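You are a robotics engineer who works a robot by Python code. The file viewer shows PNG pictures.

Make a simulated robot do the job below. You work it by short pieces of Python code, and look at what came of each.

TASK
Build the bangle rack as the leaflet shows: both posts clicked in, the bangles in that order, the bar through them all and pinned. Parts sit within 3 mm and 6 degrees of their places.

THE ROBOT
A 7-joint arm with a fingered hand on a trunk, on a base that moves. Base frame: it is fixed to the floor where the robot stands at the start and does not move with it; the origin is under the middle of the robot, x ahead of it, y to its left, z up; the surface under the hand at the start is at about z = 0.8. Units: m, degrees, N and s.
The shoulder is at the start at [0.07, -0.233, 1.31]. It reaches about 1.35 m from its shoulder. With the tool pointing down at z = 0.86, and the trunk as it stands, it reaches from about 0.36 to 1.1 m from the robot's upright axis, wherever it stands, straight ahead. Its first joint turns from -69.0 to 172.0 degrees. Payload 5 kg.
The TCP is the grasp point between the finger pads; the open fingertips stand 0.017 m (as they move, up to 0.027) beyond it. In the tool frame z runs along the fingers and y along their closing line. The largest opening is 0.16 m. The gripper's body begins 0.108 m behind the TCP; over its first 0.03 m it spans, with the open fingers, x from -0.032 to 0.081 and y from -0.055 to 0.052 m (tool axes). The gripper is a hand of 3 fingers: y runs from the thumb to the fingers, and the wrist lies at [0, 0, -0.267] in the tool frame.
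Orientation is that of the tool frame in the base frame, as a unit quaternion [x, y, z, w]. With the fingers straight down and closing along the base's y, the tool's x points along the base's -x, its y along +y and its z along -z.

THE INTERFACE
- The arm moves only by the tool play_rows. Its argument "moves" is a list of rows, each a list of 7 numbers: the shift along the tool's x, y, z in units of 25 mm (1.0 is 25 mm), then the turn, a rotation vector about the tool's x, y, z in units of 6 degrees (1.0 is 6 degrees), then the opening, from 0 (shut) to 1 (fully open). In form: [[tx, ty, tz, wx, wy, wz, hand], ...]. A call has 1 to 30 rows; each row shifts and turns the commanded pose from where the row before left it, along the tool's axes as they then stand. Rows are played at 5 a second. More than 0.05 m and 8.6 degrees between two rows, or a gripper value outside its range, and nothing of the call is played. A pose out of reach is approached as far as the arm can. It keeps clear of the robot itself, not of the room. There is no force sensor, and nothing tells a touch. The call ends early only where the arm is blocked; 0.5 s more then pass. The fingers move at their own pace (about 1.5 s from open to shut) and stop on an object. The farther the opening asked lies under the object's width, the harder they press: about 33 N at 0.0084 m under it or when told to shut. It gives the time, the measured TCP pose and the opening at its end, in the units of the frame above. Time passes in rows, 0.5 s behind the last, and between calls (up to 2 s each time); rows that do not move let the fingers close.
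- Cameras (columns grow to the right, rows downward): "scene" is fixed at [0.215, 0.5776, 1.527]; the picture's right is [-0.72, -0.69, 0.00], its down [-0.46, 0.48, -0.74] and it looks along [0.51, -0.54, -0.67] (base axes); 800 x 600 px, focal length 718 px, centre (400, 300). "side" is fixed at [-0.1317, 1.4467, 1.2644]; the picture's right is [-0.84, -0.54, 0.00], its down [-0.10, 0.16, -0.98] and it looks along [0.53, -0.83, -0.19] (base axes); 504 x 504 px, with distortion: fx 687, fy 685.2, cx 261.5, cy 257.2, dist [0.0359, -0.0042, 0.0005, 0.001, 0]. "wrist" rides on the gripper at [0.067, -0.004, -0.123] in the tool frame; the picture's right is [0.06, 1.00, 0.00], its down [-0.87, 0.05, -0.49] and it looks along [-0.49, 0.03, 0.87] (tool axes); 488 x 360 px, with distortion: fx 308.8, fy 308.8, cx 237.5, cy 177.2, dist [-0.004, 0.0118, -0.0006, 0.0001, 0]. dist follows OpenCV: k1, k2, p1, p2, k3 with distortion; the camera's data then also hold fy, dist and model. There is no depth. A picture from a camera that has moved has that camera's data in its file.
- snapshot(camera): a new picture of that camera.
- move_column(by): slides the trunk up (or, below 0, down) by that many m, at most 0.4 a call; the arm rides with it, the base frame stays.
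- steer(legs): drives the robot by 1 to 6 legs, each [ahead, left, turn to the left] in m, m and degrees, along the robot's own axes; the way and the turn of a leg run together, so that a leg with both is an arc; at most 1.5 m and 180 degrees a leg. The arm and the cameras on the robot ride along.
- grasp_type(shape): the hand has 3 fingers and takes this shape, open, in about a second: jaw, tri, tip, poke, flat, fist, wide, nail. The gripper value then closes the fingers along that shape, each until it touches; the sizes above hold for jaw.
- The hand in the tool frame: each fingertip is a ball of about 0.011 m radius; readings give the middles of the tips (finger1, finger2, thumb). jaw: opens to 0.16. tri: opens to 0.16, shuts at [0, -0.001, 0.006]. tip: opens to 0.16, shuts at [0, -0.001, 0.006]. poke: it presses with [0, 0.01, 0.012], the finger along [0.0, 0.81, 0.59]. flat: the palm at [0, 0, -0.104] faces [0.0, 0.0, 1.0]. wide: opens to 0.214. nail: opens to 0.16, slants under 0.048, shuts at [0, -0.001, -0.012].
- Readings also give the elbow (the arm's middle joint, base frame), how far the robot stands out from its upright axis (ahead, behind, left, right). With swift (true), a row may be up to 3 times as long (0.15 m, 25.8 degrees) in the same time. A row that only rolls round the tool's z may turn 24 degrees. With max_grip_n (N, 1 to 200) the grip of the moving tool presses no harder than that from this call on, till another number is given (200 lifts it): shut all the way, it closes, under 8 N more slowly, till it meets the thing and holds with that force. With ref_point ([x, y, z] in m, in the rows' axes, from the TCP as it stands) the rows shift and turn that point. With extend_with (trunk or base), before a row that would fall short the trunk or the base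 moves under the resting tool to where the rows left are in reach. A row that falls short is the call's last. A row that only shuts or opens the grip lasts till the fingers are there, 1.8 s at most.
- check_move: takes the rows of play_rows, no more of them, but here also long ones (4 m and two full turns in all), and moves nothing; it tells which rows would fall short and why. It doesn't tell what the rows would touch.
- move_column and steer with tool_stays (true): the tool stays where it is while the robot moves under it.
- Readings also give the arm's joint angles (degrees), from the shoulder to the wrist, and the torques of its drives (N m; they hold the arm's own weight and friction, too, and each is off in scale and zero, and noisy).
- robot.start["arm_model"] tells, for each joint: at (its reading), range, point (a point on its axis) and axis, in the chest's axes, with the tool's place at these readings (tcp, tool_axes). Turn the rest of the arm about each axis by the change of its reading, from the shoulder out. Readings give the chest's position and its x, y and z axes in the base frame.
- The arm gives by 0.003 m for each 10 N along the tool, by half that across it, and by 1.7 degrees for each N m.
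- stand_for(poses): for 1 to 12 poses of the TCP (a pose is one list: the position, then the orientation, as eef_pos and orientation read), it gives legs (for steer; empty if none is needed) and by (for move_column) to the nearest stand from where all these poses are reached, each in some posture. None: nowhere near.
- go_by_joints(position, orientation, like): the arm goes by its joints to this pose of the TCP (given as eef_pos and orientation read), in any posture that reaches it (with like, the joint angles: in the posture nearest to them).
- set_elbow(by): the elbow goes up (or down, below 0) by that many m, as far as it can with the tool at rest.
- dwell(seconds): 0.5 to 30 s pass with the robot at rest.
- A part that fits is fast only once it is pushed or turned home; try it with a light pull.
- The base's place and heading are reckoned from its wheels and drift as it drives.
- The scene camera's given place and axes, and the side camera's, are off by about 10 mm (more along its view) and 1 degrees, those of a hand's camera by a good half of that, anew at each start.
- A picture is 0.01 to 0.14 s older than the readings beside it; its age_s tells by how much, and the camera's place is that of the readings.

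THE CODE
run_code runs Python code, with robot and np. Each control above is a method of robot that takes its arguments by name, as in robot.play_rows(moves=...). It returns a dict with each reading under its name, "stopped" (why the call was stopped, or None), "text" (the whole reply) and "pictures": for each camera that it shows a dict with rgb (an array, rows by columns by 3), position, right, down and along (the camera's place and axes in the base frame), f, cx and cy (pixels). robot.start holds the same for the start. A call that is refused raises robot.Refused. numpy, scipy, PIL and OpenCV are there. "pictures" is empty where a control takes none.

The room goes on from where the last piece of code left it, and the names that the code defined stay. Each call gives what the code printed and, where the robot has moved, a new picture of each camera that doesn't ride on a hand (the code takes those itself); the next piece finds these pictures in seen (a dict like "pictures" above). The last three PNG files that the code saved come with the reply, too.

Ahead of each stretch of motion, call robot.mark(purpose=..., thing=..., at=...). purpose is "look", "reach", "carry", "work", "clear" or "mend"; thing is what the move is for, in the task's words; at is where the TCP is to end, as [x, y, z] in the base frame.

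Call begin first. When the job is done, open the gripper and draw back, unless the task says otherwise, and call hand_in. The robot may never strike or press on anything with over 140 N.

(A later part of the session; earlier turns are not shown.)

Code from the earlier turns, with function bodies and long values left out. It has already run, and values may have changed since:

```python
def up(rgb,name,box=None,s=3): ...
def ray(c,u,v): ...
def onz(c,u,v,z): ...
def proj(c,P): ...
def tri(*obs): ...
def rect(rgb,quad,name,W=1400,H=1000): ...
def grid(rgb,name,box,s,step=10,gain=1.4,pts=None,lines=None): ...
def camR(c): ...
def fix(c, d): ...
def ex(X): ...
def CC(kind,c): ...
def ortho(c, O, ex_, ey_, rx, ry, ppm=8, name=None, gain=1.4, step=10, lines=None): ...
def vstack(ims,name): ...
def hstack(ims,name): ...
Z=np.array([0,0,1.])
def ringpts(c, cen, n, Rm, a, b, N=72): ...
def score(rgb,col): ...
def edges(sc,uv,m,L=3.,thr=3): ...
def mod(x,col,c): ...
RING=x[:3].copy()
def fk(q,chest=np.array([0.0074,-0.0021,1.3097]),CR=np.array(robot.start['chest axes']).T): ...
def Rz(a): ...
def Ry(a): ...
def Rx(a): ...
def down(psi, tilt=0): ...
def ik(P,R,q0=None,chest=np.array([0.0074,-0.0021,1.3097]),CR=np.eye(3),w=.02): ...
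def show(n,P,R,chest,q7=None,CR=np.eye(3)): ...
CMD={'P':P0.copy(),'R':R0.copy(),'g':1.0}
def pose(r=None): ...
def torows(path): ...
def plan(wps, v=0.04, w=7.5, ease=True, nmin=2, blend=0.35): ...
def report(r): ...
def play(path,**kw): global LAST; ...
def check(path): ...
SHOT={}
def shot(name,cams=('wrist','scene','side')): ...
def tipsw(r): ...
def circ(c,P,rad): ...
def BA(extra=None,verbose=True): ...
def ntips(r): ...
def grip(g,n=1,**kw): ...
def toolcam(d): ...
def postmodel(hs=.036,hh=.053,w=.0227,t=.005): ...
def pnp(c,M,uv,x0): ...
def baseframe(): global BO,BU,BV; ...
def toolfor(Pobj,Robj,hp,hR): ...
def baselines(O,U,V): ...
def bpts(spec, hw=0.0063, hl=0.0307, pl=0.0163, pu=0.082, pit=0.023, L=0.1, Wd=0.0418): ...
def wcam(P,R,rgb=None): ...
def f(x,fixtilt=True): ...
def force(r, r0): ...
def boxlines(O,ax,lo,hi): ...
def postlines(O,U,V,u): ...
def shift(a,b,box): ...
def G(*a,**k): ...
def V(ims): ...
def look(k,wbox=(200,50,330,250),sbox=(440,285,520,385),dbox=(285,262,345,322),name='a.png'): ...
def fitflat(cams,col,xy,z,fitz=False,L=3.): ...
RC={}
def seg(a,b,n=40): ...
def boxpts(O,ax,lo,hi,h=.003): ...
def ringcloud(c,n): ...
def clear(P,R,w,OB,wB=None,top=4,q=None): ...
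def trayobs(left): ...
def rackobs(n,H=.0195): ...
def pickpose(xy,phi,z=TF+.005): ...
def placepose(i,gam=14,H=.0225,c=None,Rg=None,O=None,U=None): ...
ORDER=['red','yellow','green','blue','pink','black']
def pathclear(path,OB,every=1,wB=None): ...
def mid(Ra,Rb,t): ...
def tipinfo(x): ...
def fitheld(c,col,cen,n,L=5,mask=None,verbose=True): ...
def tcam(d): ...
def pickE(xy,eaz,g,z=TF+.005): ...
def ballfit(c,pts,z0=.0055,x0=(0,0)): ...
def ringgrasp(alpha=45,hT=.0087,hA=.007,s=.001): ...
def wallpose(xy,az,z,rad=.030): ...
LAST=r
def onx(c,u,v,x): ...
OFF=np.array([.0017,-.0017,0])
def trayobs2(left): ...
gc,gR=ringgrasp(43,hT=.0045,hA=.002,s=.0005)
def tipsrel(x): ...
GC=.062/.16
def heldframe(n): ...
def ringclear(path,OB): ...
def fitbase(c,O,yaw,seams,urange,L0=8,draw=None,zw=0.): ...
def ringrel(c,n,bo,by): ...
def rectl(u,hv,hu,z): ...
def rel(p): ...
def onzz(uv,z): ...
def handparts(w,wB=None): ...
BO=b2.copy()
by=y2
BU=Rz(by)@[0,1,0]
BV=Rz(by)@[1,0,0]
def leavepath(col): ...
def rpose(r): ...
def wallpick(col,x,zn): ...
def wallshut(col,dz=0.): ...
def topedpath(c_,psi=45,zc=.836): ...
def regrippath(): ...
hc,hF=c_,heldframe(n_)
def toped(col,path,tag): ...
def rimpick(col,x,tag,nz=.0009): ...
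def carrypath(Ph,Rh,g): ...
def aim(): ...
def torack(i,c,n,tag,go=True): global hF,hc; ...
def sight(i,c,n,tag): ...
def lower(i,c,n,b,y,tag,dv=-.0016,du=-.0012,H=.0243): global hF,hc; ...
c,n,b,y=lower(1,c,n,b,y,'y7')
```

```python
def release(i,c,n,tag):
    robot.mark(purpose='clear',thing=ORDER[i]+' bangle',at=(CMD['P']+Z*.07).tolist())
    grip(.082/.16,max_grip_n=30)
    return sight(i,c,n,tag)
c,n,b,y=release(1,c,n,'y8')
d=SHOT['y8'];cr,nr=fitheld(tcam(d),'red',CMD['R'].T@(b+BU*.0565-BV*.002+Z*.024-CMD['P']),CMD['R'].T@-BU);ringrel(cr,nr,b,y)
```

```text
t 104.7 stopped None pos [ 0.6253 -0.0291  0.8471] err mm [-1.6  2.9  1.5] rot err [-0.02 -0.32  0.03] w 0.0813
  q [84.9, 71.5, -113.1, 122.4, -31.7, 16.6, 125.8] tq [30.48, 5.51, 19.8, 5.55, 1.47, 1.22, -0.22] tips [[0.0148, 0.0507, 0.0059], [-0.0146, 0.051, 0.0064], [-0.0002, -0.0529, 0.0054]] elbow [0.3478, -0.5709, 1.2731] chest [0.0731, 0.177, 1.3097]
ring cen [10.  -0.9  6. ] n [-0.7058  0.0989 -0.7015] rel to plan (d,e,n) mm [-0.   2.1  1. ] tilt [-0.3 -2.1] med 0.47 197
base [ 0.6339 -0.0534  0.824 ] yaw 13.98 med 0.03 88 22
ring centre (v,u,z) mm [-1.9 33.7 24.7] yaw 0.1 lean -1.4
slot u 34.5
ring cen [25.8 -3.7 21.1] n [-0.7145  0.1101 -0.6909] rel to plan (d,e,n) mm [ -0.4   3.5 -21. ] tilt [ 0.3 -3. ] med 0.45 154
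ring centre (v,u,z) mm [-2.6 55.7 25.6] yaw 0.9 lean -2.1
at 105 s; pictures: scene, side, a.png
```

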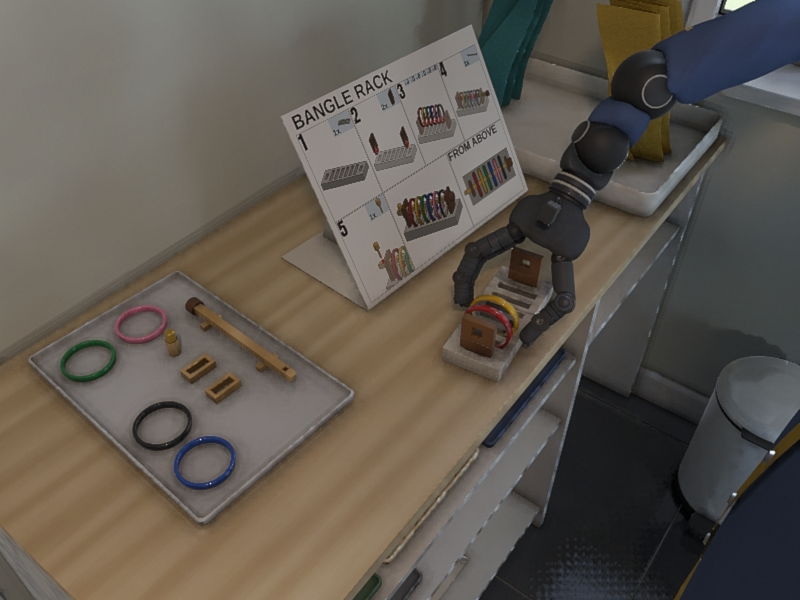

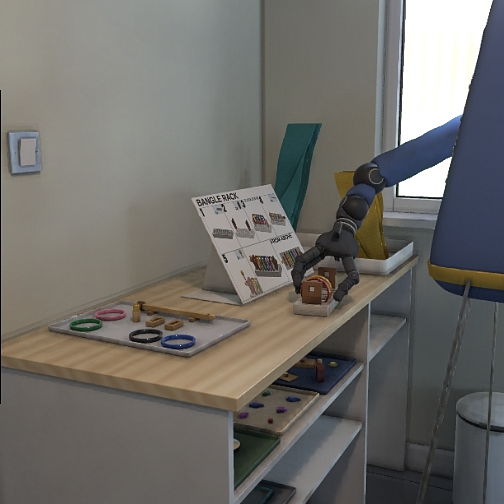

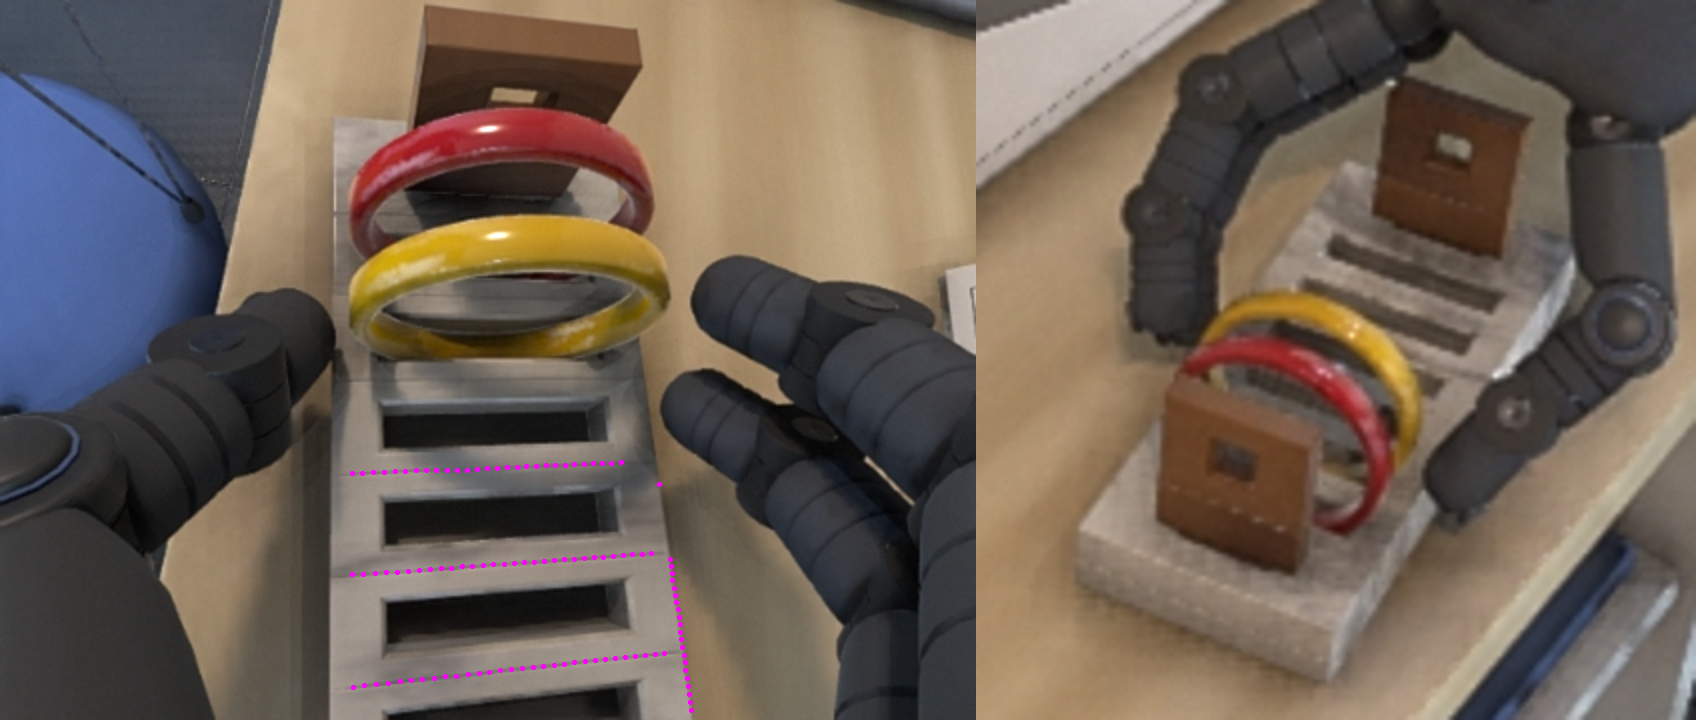

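```python
def toring(i,tag):
    col=ORDER[i];path=leavepath(col)
    rr=robot.check_move(moves=torows(path[:30]));print(len(path),rr['text'][:200]);assert 'every row is in reach' in rr['text']
    pathclear(path,{**rackobs(i,.022),**trayobs2(ORDER[i:])})
    robot.mark(purpose='reach',thing=col+' bangle',at=path[-1][0].tolist())
    r=play(path,max_grip_n=30);assert not r['stopped']
    d=shot(tag);Wc=wcam(CMD['P'],CMD['R'],d['wrist']['rgb'])
    x,e=fitflat([Wc],col,(RC[col]+OFF)[:2],.809,True,L=8);print(x,e,x-RC[col]-OFF)
    hstack([G(d['wrist']['rgb'],(0,0,488,360),2,step=0,pts=ringpts(Wc,x,Z,*RING)[0]),G(d['scene']['rgb'],(420,230,580,390),4.5,step=0)],'a.png')
    return x
x=toring(2,'g1')
```

```text
19 every row is in reach
fingertips at the last pose, as now bent (base frame): [[1.002, 0.417, 0.841], [1.015, 0.391, 0.841], [0.916, 0.357, 0.842]]
[(8.1, 'r1', 'Ttip', 0), (14.6, 'base', 'Ttip', 0), (19.7, 'r0', 'Ttip', 0), (27.1, 'postP', 'Tnail', 4), (27.9, 'postN', '2prox', 0), (37.1, 'green', 'Ttip', 18)]
t 109.1 stopped None pos [0.9616 0.3816 0.8469] err mm [-2.4  3.6  1.9] rot err [ 0.04 -0.16 -0.18] w 0.0169
  q [95.8, -8.8, -119.6, 56.4, -66.7, 20.7, 131.1] tq [63.02, 6.16, 16.04, -9.15, -0.33, 0.05, -0.21] tips [[0.0152, 0.0189, -0.0118], [-0.0153, 0.0188, -0.012], [0.0, -0.0217, -0.0133]] elbow [0.6889, 0.0674, 1.3482] chest [0.0769, 0.1849, 1.3092]
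[0.9911 0.3924 0.8085] 0.3036466340501991 [ 0.0001  0.0007 -0.0012]
at 109 s; pictures: scene, side, a.png
```

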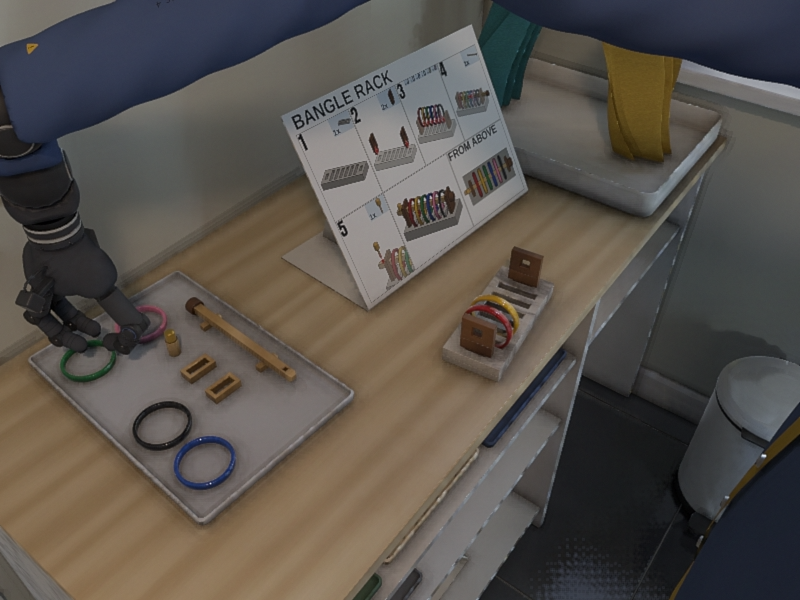

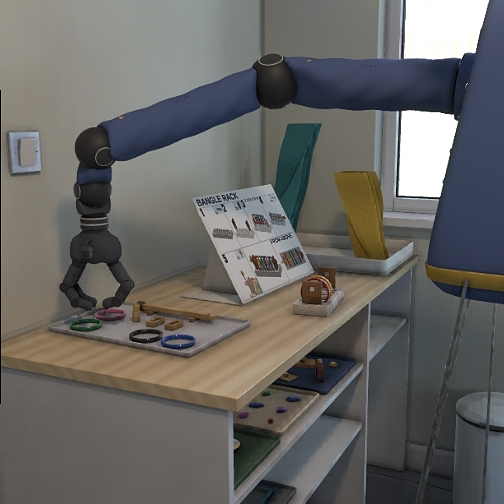

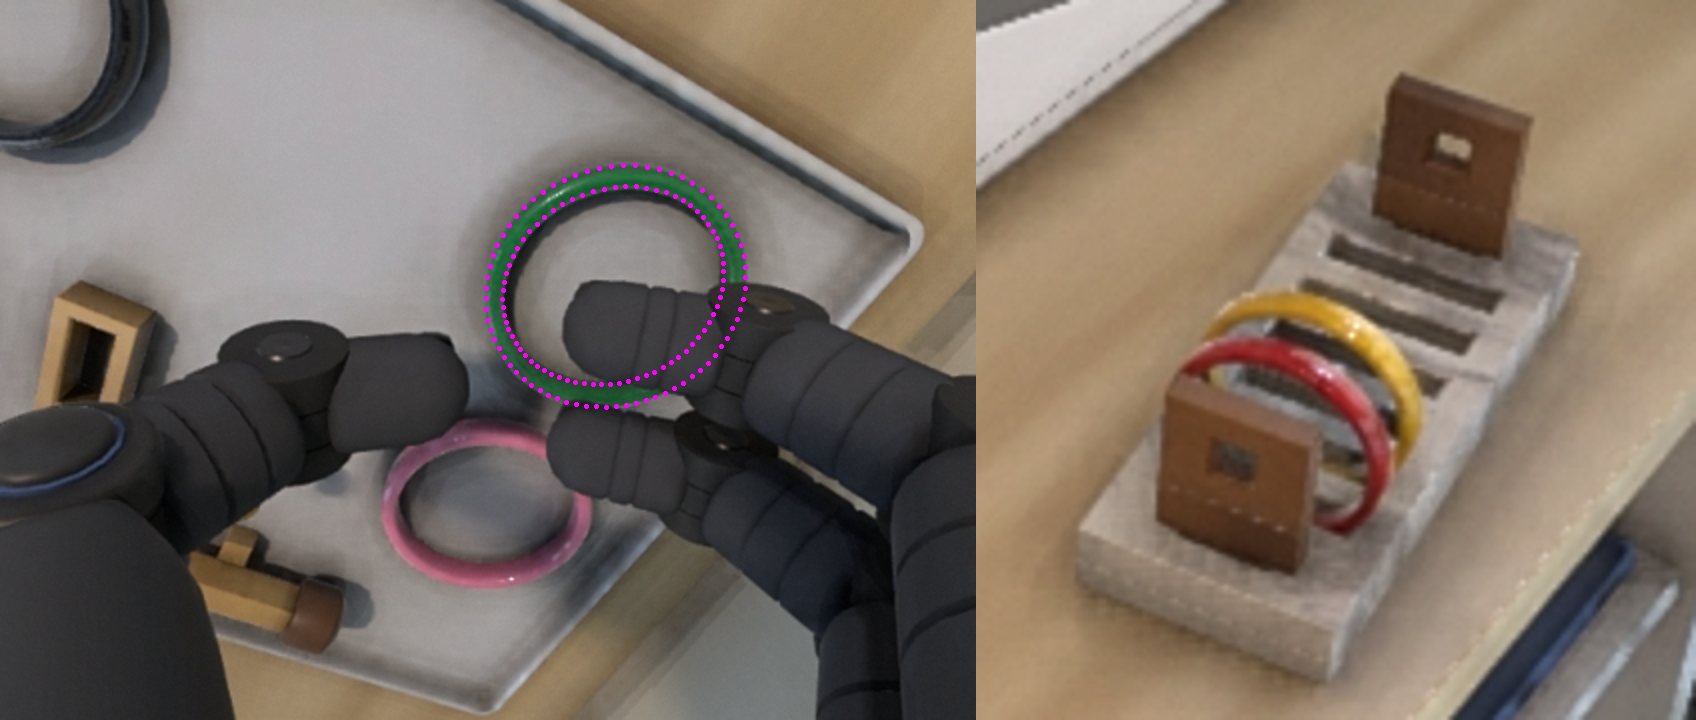

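```python
def wallgrab(col,x,tag,zn=.7995):
    r=wallpick(col,x,zn)
    d=shot(tag+'a',('wrist',));c_,n_=fitheld(tcam(d),col,np.array([0,.0303,-.008]),[0,0,-1],L=4,verbose=False);print('ring in tool',(c_*1e3).round(1))
    assert abs(c_[0])<.003 and abs(c_[1]-.0303)<.003 and c_[2]<-.0055
    r=wallshut(col)
    d=shot(tag+'b');c_,n_=fitheld(tcam(d),col,np.array([-.0005,.0297,-.007]),[0,.05,-1],L=4,verbose=False);print('ring in tool',(c_*1e3).round(1),n_)
    hstack([G(d['wrist']['rgb'],(0,0,488,360),2,step=0,pts=ringpts(tcam(d),c_,n_,*RING)[0]),G(d['side']['rgb'],(50,260,230,360),5,step=0)],'a.png')
    return c_,n_
c_,n_=wallgrab('green',x,'g2')
path=topedpath(c_,zc=.850);check(path);hc,hF=c_,heldframe(n_)
OB=trayobs2(ORDER[3:]);pathclear(path,OB);ringclear(path[:-3],OB)
```

```text
t 110.9 stopped None pos [0.9636 0.382  0.8028] err mm [-0.5  3.4  3.3] rot err [ 0.08 -0.32 -0.18] w 0.0171
  q [93.8, -10.0, -122.3, 54.4, -64.1, 21.1, 131.3] tq [62.29, 3.02, 14.04, -7.07, -0.23, 0.0, -0.04] tips [[0.0152, 0.0189, -0.0118], [-0.0153, 0.0188, -0.012], [0.0, -0.0216, -0.0143]] elbow [0.6864, 0.079, 1.3201] chest [0.0768, 0.1833, 1.3021]
ring in tool [ 0.9 28.1 -7.7]
t 111.6 stopped None pos [0.9639 0.3821 0.8033] err mm [-0.2  3.5  3.8] rot err [ 0.08 -0.32 -0.18] w 0.0086
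  q [93.8, -10.0, -122.3, 54.3, -64.1, 21.1, 131.3] tq [59.73, 3.62, 14.39, -8.39, -0.82, 0.45, -0.03] tips [[0.0156, 0.0137, -0.0109], [-0.0146, 0.0146, -0.0108], [0.0007, -0.0164, -0.0129]] elbow [0.6864, 0.079, 1.3201] chest [0.0766, 0.1833, 1.302]
t 112.9 stopped None pos [0.9635 0.383  0.8314] err mm [-0.6  4.4  1.9] rot err [ 0.08 -0.32 -0.18] w 0.0085
  q [95.1, -9.5, -121.2, 55.4, -65.2, 21.3, 131.4] tq [64.41, 2.34, 16.38, -7.96, -0.59, 0.53, -0.01] tips [[0.0151, 0.015, -0.0122], [-0.0157, 0.0135, -0.0118], [-0.0006, -0.0155, -0.0144]] elbow [0.6878, 0.0767, 1.3393] chest [0.0778, 0.1837, 1.3111]
ring in tool [-0.5 30.  -7.6] [-0.0092  0.0228 -0.9997]
18 every row is in reach
fingertips at the last pose, as now bent (base frame): [[0.84, 0.282, 0.829], [0.862, 0.303, 0.829], [0.872, 0.271, 0.831]]
[(4.0, 'hold', '2tip', 17), (8.4, 'bar', 'Tdip', 17), (14.1, 'pin', 'Ttip', 9), (34.4, 'black', '2dip', 17), (38.9, 'pink', '2tip', 0), (45.4, 'rim', '1dip', 0)]
ring clearance (np.float64(16.3), 10)
at 113 s; pictures: scene, side, a.png
```

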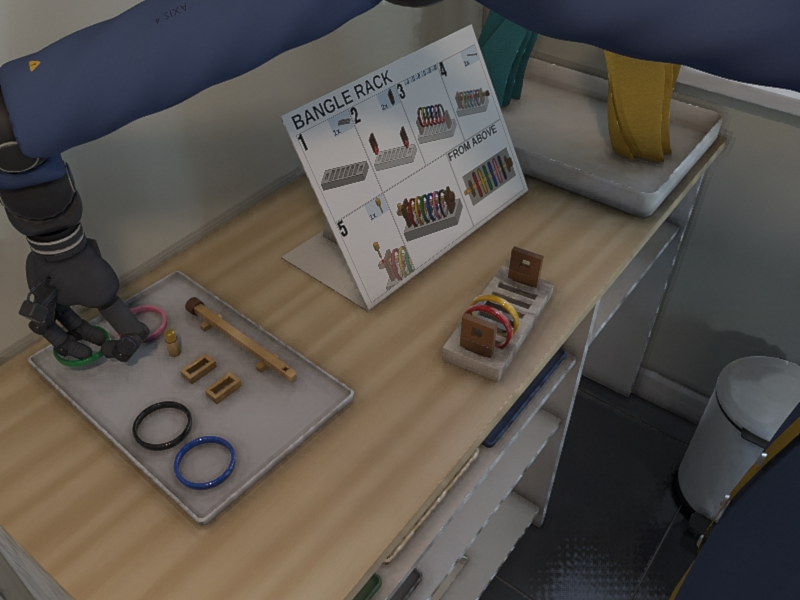

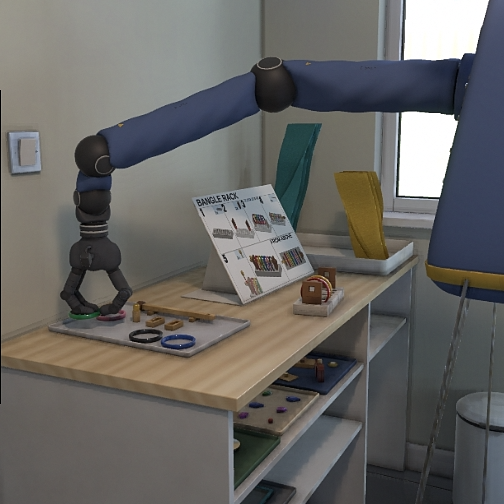

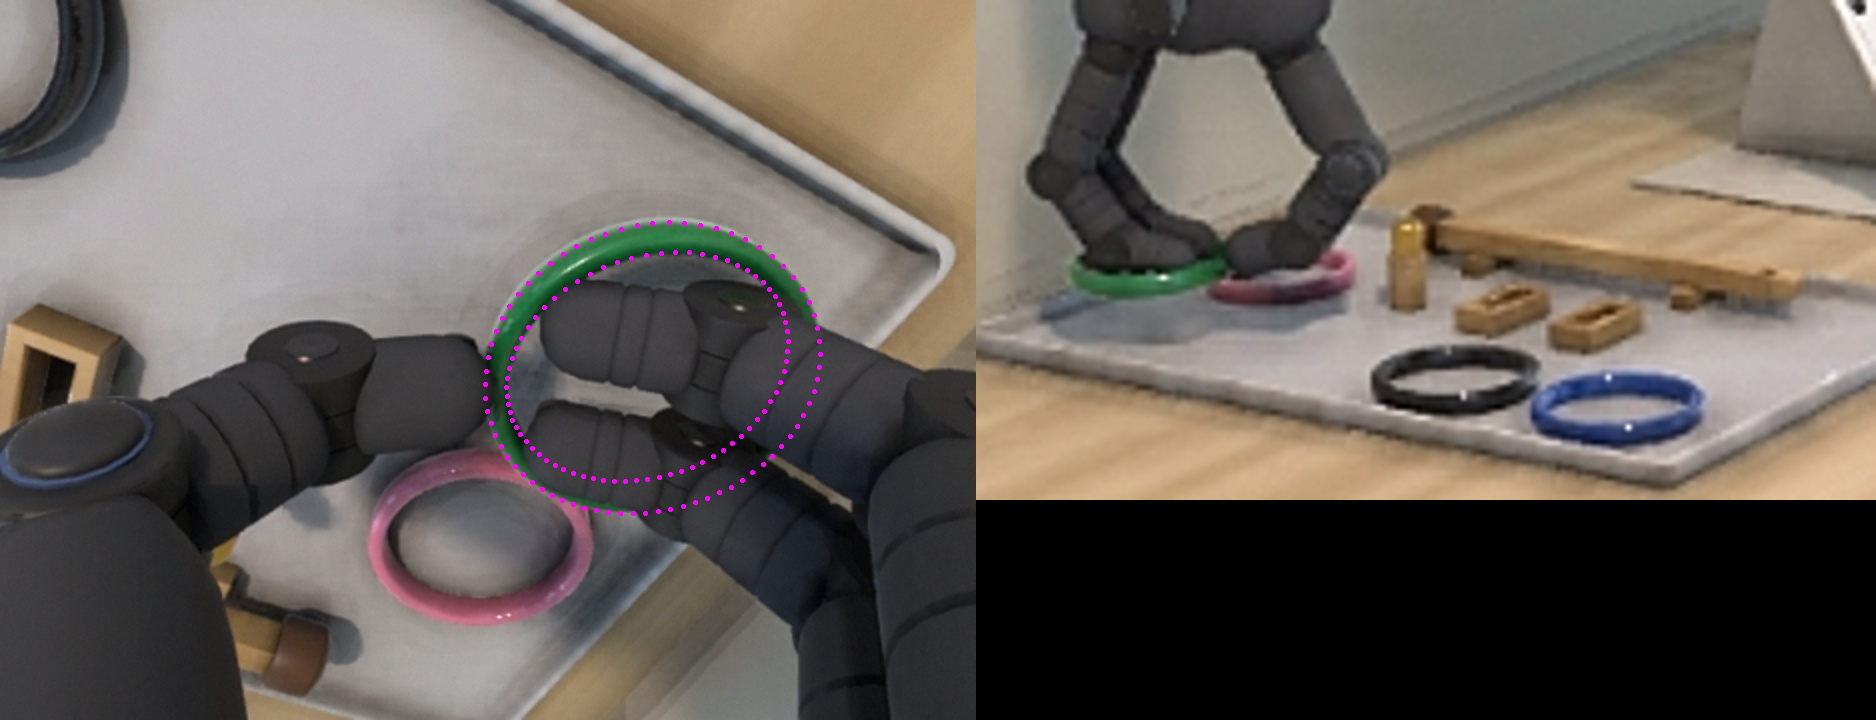

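```python
x=toped('green',path,'g4')
```

```text
t 117.0 stopped None pos [0.8625 0.2827 0.8169] err mm [0.3 4.  1.9] rot err [-0.19 -0.45 -0.08] w 0.0085
  q [102.7, 2.4, -127.3, 85.6, -54.2, 14.6, 39.0] tq [60.29, 5.95, 17.56, -7.27, -0.47, -0.02, 0.11] tips [[0.0151, 0.015, -0.0122], [-0.0157, 0.0135, -0.0118], [-0.0006, -0.0155, -0.0144]] elbow [0.6938, -0.0418, 1.4075] chest [0.0761, 0.183, 1.3067]
t 118.1 stopped None pos [0.8625 0.2825 0.8165] err mm [0.3 3.8 1.5] rot err [-0.19 -0.45 -0.08] w 0.0167
  q [102.7, 2.4, -127.3, 85.6, -54.2, 14.6, 39.0] tq [59.82, 5.78, 18.71, -7.11, -0.58, 0.3, -0.1] tips [[0.0151, 0.0201, -0.012], [-0.0143, 0.0193, -0.0122], [-0.0002, -0.0208, -0.0125]] elbow [0.6938, -0.0418, 1.4075] chest [0.0762, 0.1827, 1.3066]
t 120.4 stopped None pos [0.8413 0.3043 0.8548] err mm [-1.1  3.7  1.1] rot err [-0.15 -0.09 -0.24] w 0.0792
  q [96.5, 23.6, -123.7, 112.1, -20.6, -29.8, 34.0] tq [53.37, 3.17, 21.2, -1.33, 1.62, -0.4, 0.04] tips [[0.0161, 0.0498, 0.0068], [-0.0151, 0.0503, 0.0062], [-0.0008, -0.0508, 0.0048]] elbow [0.6676, -0.2456, 1.3462] chest [0.0763, 0.18, 1.3094]
ring on holders [0.8446 0.3017 0.8202] 0.33
at 120 s; pictures: scene, side, a.png
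```

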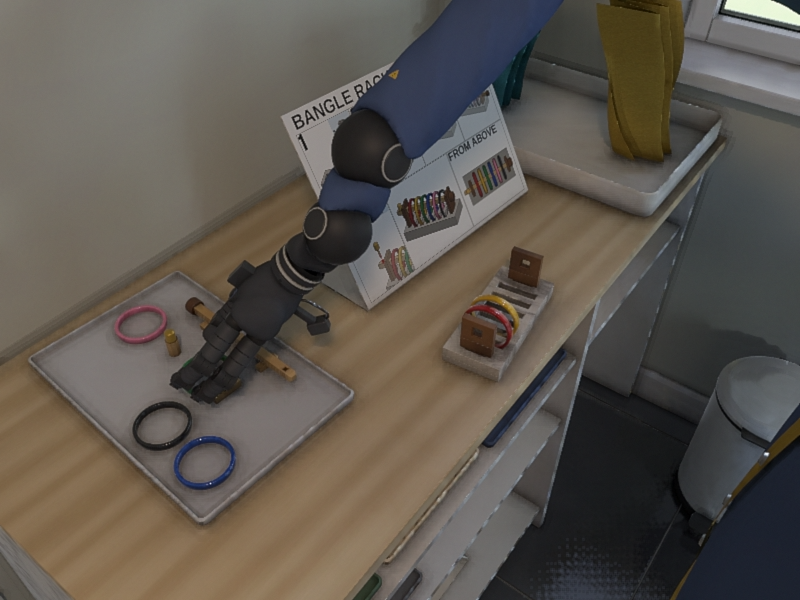

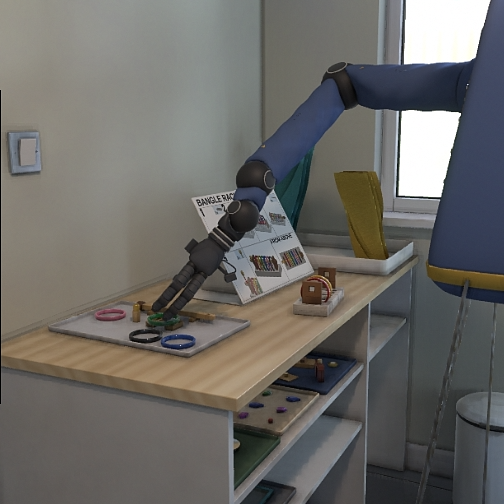

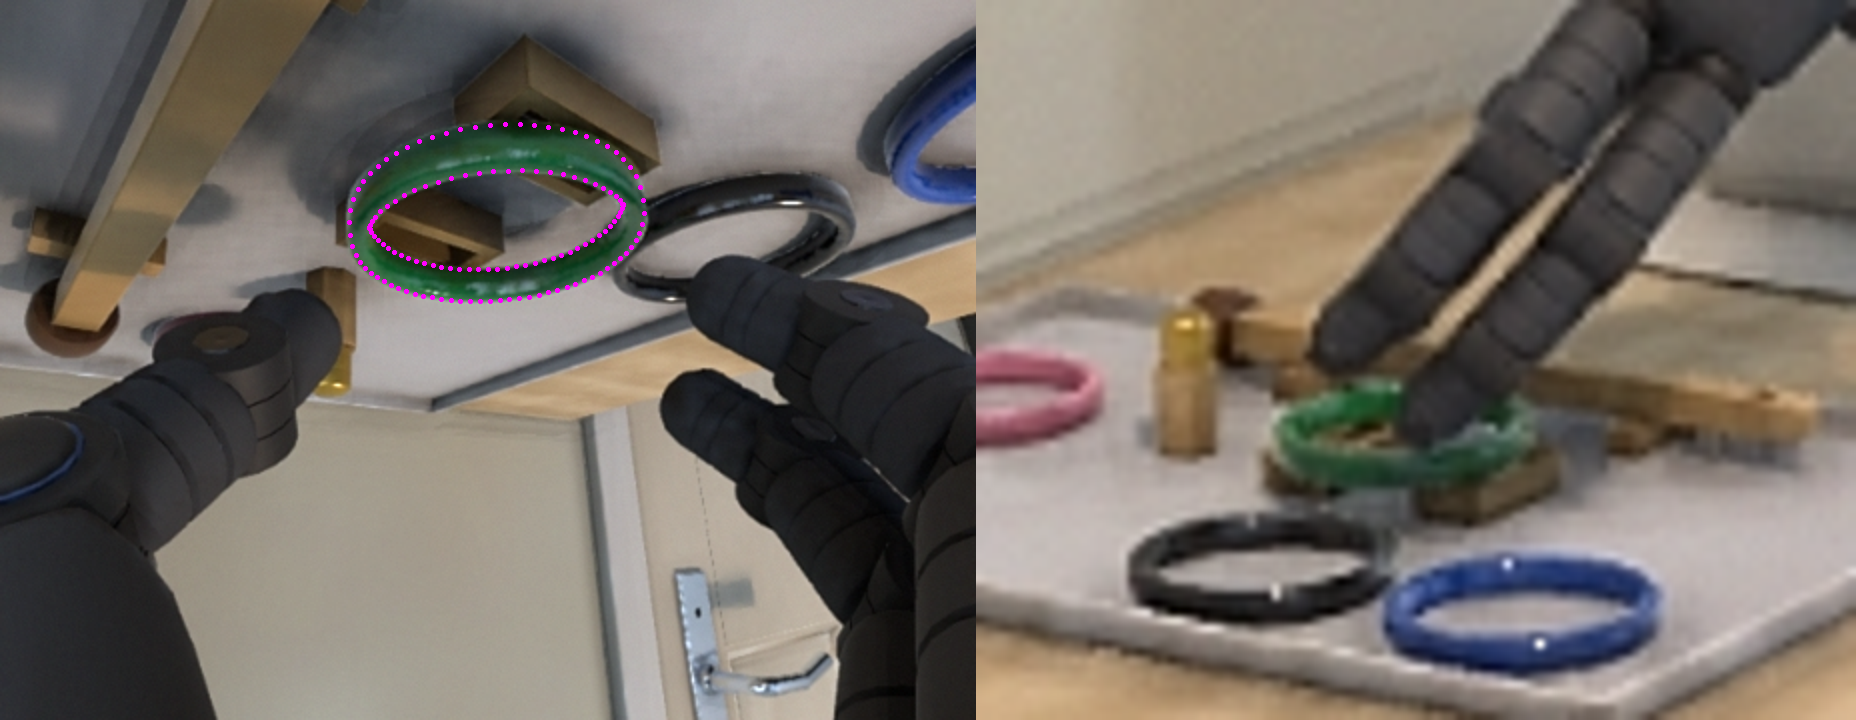

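```python
def aim(): return BO+BV*.0015+BU*.0003+Z*.0002
c,n=rimpick('green',x,'g5')
rp=(c-gc)@gR;assert np.abs(rp-[.002,.0015,.002]).max()<.003 and LAST['gripper_width']>.065
c,n,b,y=torack(2,c,n,'g6')
```

```text
t 121.7 stopped None pos [0.8443 0.3051 0.8339] err mm [-1.4  3.1  2.9] rot err [-0.01 -0.15 -0.22] w 0.0776
  q [94.4, 23.3, -124.0, 110.3, -18.9, -29.8, 31.8] tq [55.17, 1.98, 20.7, 1.48, 1.65, -0.39, -0.25] tips [[0.0148, 0.05, 0.0073], [-0.0151, 0.0503, 0.0062], [-0.0006, -0.05, 0.0046]] elbow [0.6691, -0.2433, 1.3271] chest [0.0763, 0.1804, 1.3094]
ring cen [9.5 0.1 6.4] n [-0.6776  0.1038 -0.7281] rel to plan (d,e,n) mm [0.9 1.4 1.2] tilt [0.2 0. ] med 0.41 223
off [1.2 1.1 0.3]
t 122.9 stopped None pos [0.8426 0.3064 0.8332] err mm [-1.5  4.4  1.9] rot err [-0.01 -0.15 -0.22] w 0.0678
  q [95.3, 23.0, -124.6, 110.8, -18.9, -29.9, 32.7] tq [54.21, 3.94, 22.35, 0.8, 1.61, -0.29, -0.06] tips [[0.0154, 0.0462, 0.0034], [-0.0146, 0.0385, 0.0023], [-0.0004, -0.0445, 0.001]] elbow [0.6673, -0.2394, 1.3327] chest [0.076, 0.1813, 1.3048]
t 123.9 stopped None pos [0.843  0.3054 0.8548] err mm [-1.1  3.4  1.5] rot err [-0.01 -0.15 -0.22] w 0.0677
  q [96.7, 23.5, -123.4, 111.9, -20.9, -29.4, 34.2] tq [55.55, 1.92, 22.03, -0.6, 1.62, 0.02, 0.03] tips [[0.0154, 0.0462, 0.0034], [-0.0146, 0.0385, 0.0023], [-0.0004, -0.0445, 0.001]] elbow [0.6678, -0.2453, 1.3469] chest [0.0758, 0.1813, 1.3048]
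ring cen [10.5  0.9  3.8] n [-0.6799  0.1001 -0.7264] rel to plan (d,e,n) mm [1.9 3.8 2.5] tilt [ 0.  -0.1] med 0.4 216
[(8.6, 'r1', 'Tnail', 20), (17.0, 'base', 'Tnail', 20), (25.8, 'postN', '2prox', 20), (27.7, 'hold', 'Tnail', 0), (28.8, 'r0', 'Tnail', 15), (35.3, 'bar', 'Tdip', 0)]
ring clearance (np.float64(12.1), 18)
t 128.5 stopped None pos [ 0.6305 -0.0503  0.8661] err mm [-3.   2.6  1.6] rot err [ 0.12 -0.41 -0.12] w 0.0677
  q [92.1, 72.7, -119.2, 121.9, -31.3, 20.4, 126.0] tq [31.57, -0.12, 19.72, 3.55, 1.53, 0.9, -0.18] tips [[0.0148, 0.0455, 0.0045], [-0.0146, 0.0385, 0.0023], [-0.0004, -0.0445, 0.001]] elbow [0.339, -0.5733, 1.2962] chest [0.0735, 0.1769, 1.3084]
ring cen [10.5  0.7  4. ] n [-0.677   0.1031 -0.7287] rel to plan (d,e,n) mm [1.7 3.7 2.3] tilt [0.2 0.1] med 0.41 231
base [ 0.6345 -0.0541  0.8244] yaw 13.91 med 0.25 85 50
ring centre (v,u,z) mm [ 0.2 11.4 45.3] yaw 0.3 lean 0.2
slot u 11.5
at 129 s; pictures: scene, side, a.png
```

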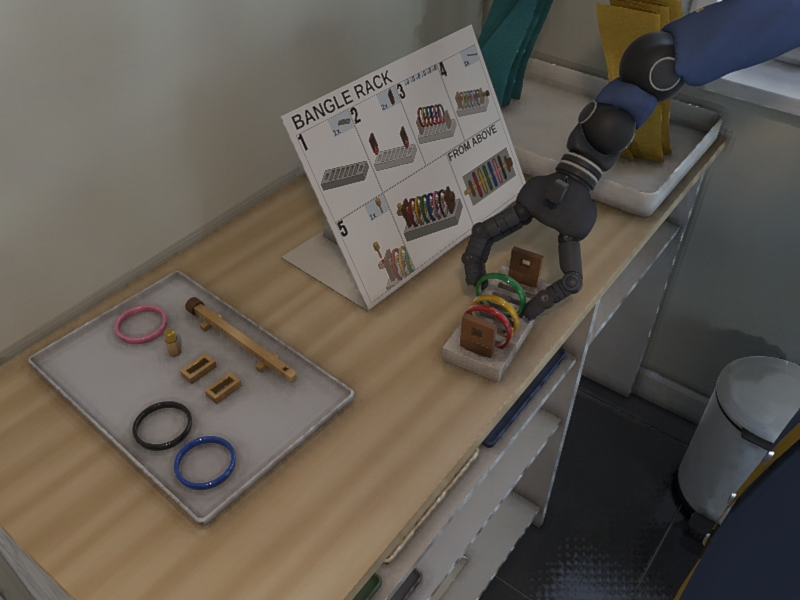

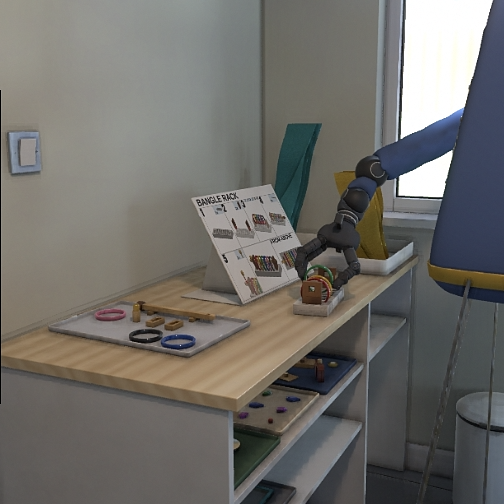

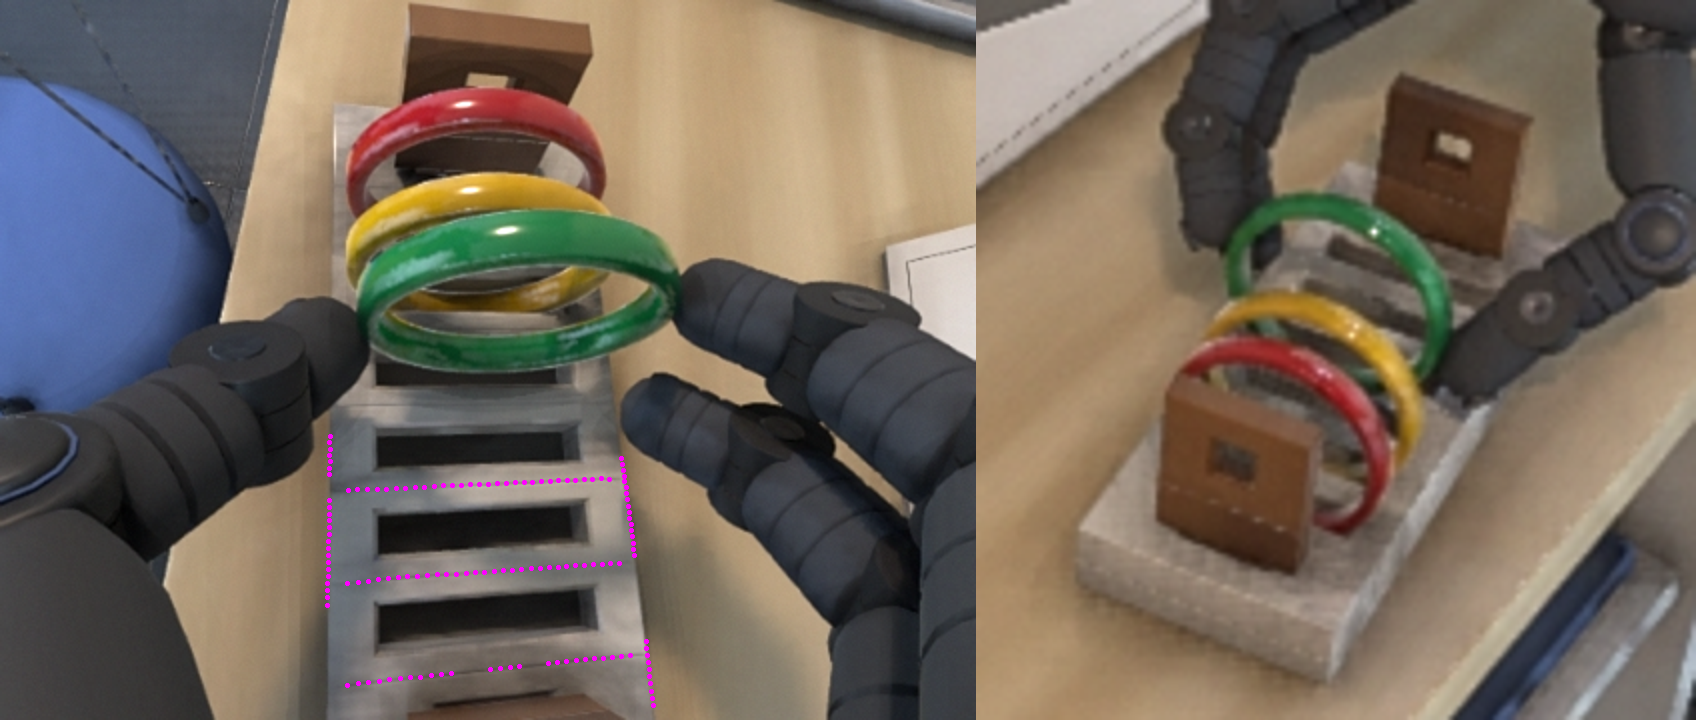

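```python
def seat(i,c,n,b,y,tag,dv=-.0018,du=-.0004):
    c,n,b,y=lower(i,c,n,b,y,tag+'a',dv=dv,du=du,H=.0243)
    C=(CMD['P']+CMD['R']@c-b)@Rz(y);N=(CMD['R']@n)@Rz(y)
    assert abs(C[0])<.003 and abs(C[1]-(2.5-i)*.023)<.0025 and C[2]<.028 and abs(N[2])<.08
    return release(i,c,n,tag+'b')
c,n,b,y=seat(2,c,n,b,y,'g7')
```

```text
move mm [ -2.   -0.3 -21.1]
t 129.8 stopped None pos [ 0.6299 -0.0495  0.8455] err mm [-1.7  4.2  2. ] rot err [-0.11 -0.66 -0.21] w 0.0675
  q [89.9, 72.3, -119.4, 121.0, -29.6, 19.3, 124.9] tq [30.33, 2.08, 17.79, 3.13, 1.03, 0.56, 0.01] tips [[0.0149, 0.0468, 0.0048], [-0.0145, 0.0388, 0.0015], [-0.0004, -0.0445, 0.001]] elbow [0.3397, -0.5711, 1.2918] chest [0.0731, 0.1771, 1.3085]
ring cen [10.9  0.8  3.6] n [-0.6695  0.0985 -0.7363] rel to plan (d,e,n) mm [1.8 4.2 2.3] tilt [0.  0.7] med 0.63 210
base [ 0.6323 -0.0551  0.8255] yaw 14.33 med 0.27 77 11
ring centre (v,u,z) mm [ 0.6 11.5 23.7] yaw -0.8 lean 0.6
slot u 11.5
t 131.2 stopped None pos [ 0.6293 -0.0491  0.843 ] err mm [-2.3  4.6 -0.5] rot err [-0.   -0.55 -0.24] w 0.0825
  q [89.8, 72.2, -119.5, 121.0, -29.6, 19.3, 124.9] tq [32.78, 2.42, 20.39, 4.26, 1.36, 1.16, -0.04] tips [[0.0151, 0.0521, 0.006], [-0.0148, 0.052, 0.0064], [-0.0003, -0.053, 0.0048]] elbow [0.3411, -0.576, 1.2897] chest [0.0733, 0.1771, 1.3083]
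ring cen [9.6 3.8 3.7] n [-0.6855  0.1125 -0.7193] rel to plan (d,e,n) mm [4.5 2.9 3.5] tilt [ 0.7 -0.7] med 0.47 181
base [ 0.6332 -0.0549  0.827 ] yaw 14.29 med 0.25 80 19
ring centre (v,u,z) mm [ 2.7 10.4 21.6] yaw 0.3 lean -0.6
slot u 11.5
at 131 s; pictures: scene, side, a.png
```

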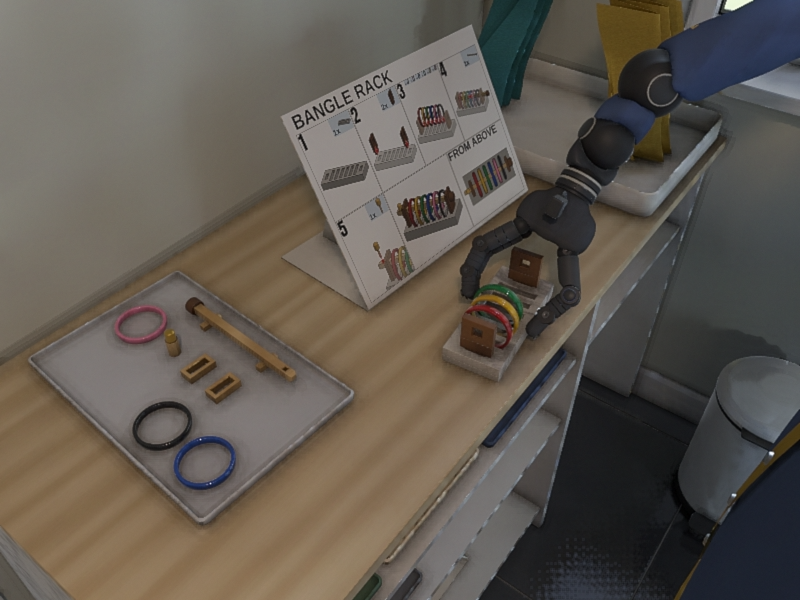

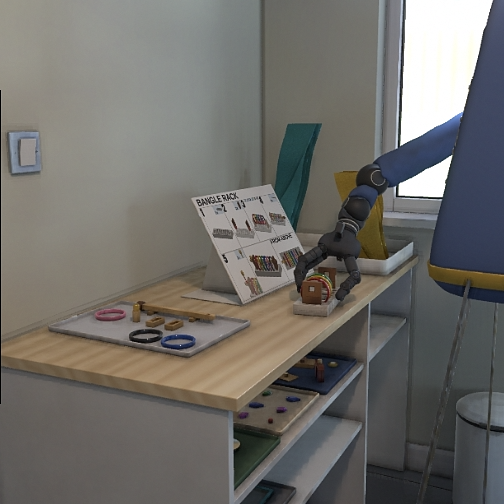

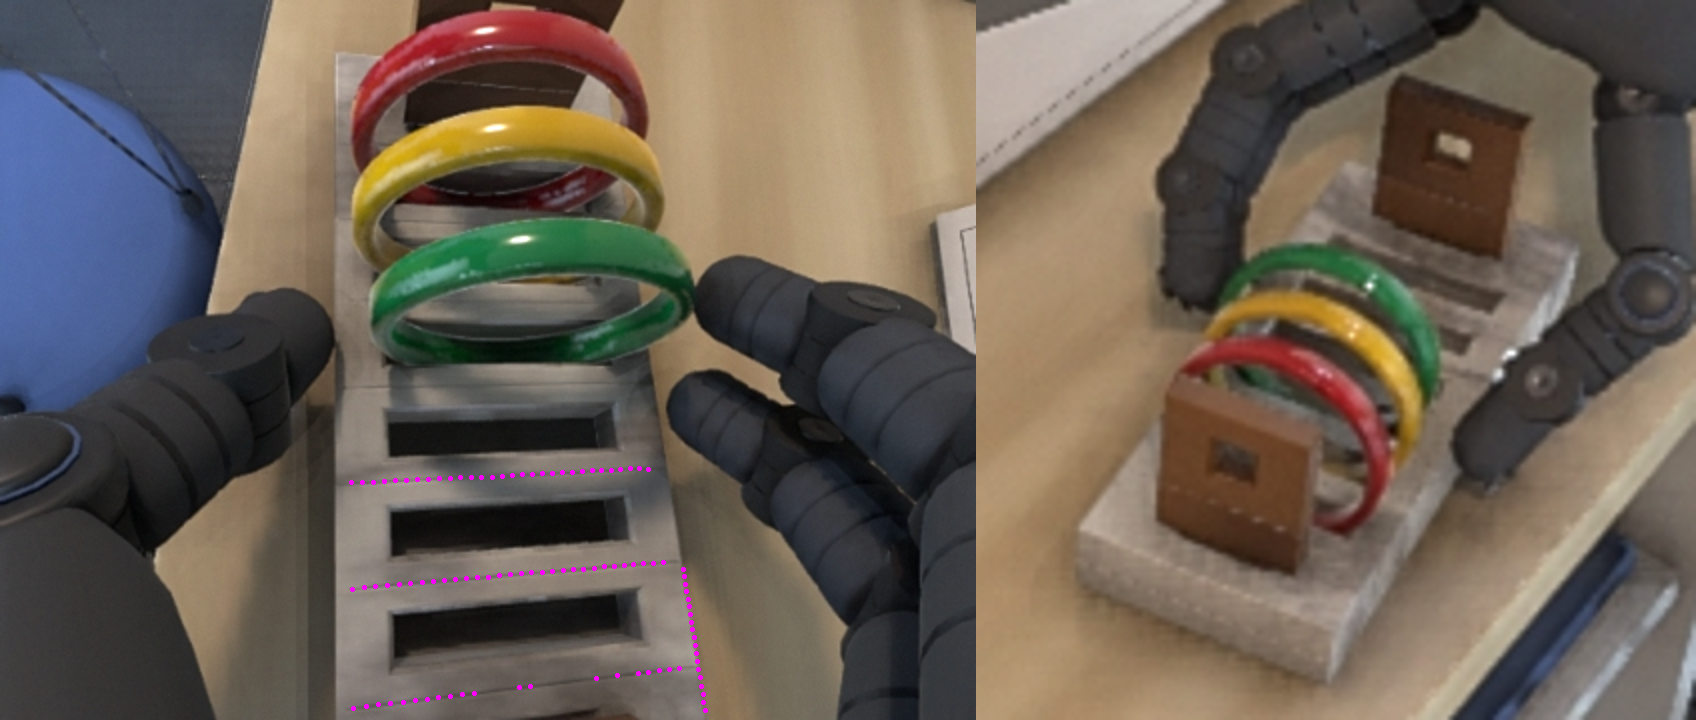

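```python
for k in('g7a','g7b'):
    d=SHOT[k];Wc=wcam(CMD['P'],CMD['R'],d['wrist']['rgb'])
    b,y,q=fitbase(Wc,BO,by,[0,-.023,-.046],(-.07,-.01))
    for i in range(3):
        cr,nr=fitheld(tcam(d),ORDER[i],CMD['R'].T@(b+BU*((2.5-i)*.023-.001)+BV*[-.002,-.002,.002][i]+Z*.024-CMD['P']),CMD['R'].T@-BU,verbose=False);ringrel(cr,nr,b,y)
d=shot('g8')
G(d['wrist']['rgb'],(160,0,380,220),6,gain=2).save('a.png')
for uv in[(200,352),(280,343),(320,338)]: print(((onz(Wc,*uv,b[2])-b)@Rz(y)*1e3).round(1))
```

```text
base [ 0.6337 -0.0546  0.823 ] yaw 14.27 med 0.09 76 8
ring centre (v,u,z) mm [-2.1 54.2 25.7] yaw 0.6 lean -0.8
ring centre (v,u,z) mm [-2.2 33.5 26. ] yaw 0.6 lean -3.8
ring centre (v,u,z) mm [-0.8 11.3 26.1] yaw -0.7 lean 0.6
base [ 0.6343 -0.0545  0.8248] yaw 14.29 med 0.16 84 17
ring centre (v,u,z) mm [-2.2 54.4 25.4] yaw 0.8 lean -0.7
ring centre (v,u,z) mm [-2.1 33.5 24.8] yaw 0.7 lean -2.4
ring centre (v,u,z) mm [ 1.5 10.2 23.8] yaw 0.3 lean -0.7
[-28.3 -70.2   0. ]
[  7.6 -70.6   0. ]
[ 27.  -70.5   0. ]
at 131 s; pictures: a.png
```

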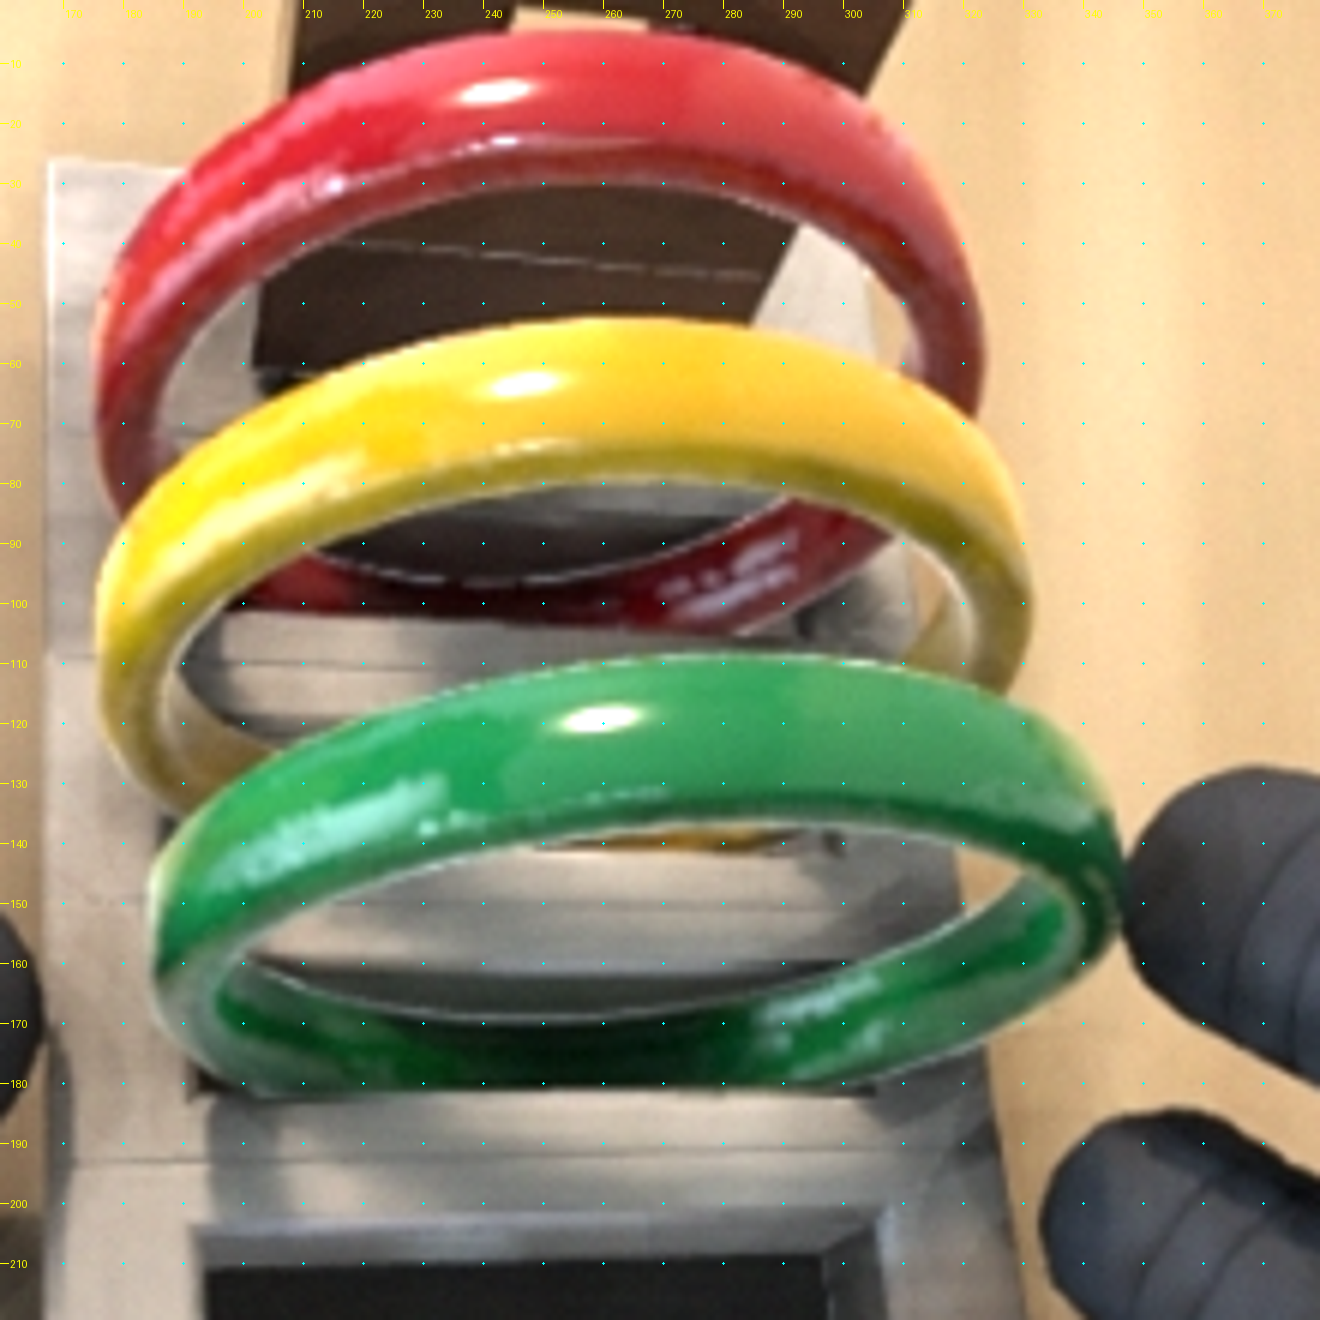

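```python
SEAMS=(.046,.023,0,-.023,-.046,-.0704)
def sight(i,c,n,tag):
    d=shot(tag);Wc=wcam(CMD['P'],CMD['R'],d['wrist']['rgb'])
    c,n=fitheld(tcam(d),ORDER[i],c,n)
    ui=(2.5-i)*.023
    b,y,q=fitbase(Wc,BO,by,[u for u in SEAMS if ui-.105<u<ui-.010],(max(ui-.095,-.095),ui-.01),zw=300.)
    ringrel(c,n,b,y);print('slot u',ui*1e3)
    hstack([G(d['wrist']['rgb'],(0,0,488,360),2,step=0,pts=q),G(d['scene']['rgb'],(420,230,580,390),4.5,step=0)],'a.png')
    return c,n,b,y
x=toring(3,'b1')
```

```text
18 every row is in reach
fingertips at the last pose, as now bent (base frame): [[0.718, 0.401, 0.84], [0.748, 0.406, 0.84], [0.751, 0.3, 0.841]]
[(8.5, 'r2', 'Ttip', 0), (13.3, 'base', 'Ttip', 0), (18.4, 'postN', '2prox', 0), (19.3, 'r1', 'Ttip', 0), (19.5, 'r0', 'Tnail', 5), (26.2, 'postP', 'Tnail', 6)]
t 135.3 stopped None pos [0.7415 0.3539 0.8482] err mm [-2.2  5.4  3.2] rot err [-0.   -0.   -0.24] w 0.0165
  q [105.2, -0.8, -121.7, 98.1, -56.6, 10.5, 88.0] tq [57.49, 7.39, 18.81, -4.74, -0.38, 0.12, -0.13] tips [[0.0153, 0.0165, -0.0128], [-0.0154, 0.0168, -0.0129], [-0.0003, -0.0193, -0.0136]] elbow [0.6846, -0.0068, 1.4348] chest [0.0754, 0.1822, 1.3055]
[0.7392 0.3793 0.8078] 0.2487667119917903 [ 0.0007  0.0009 -0.0019]
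at 135 s; pictures: scene, side, a.png
```

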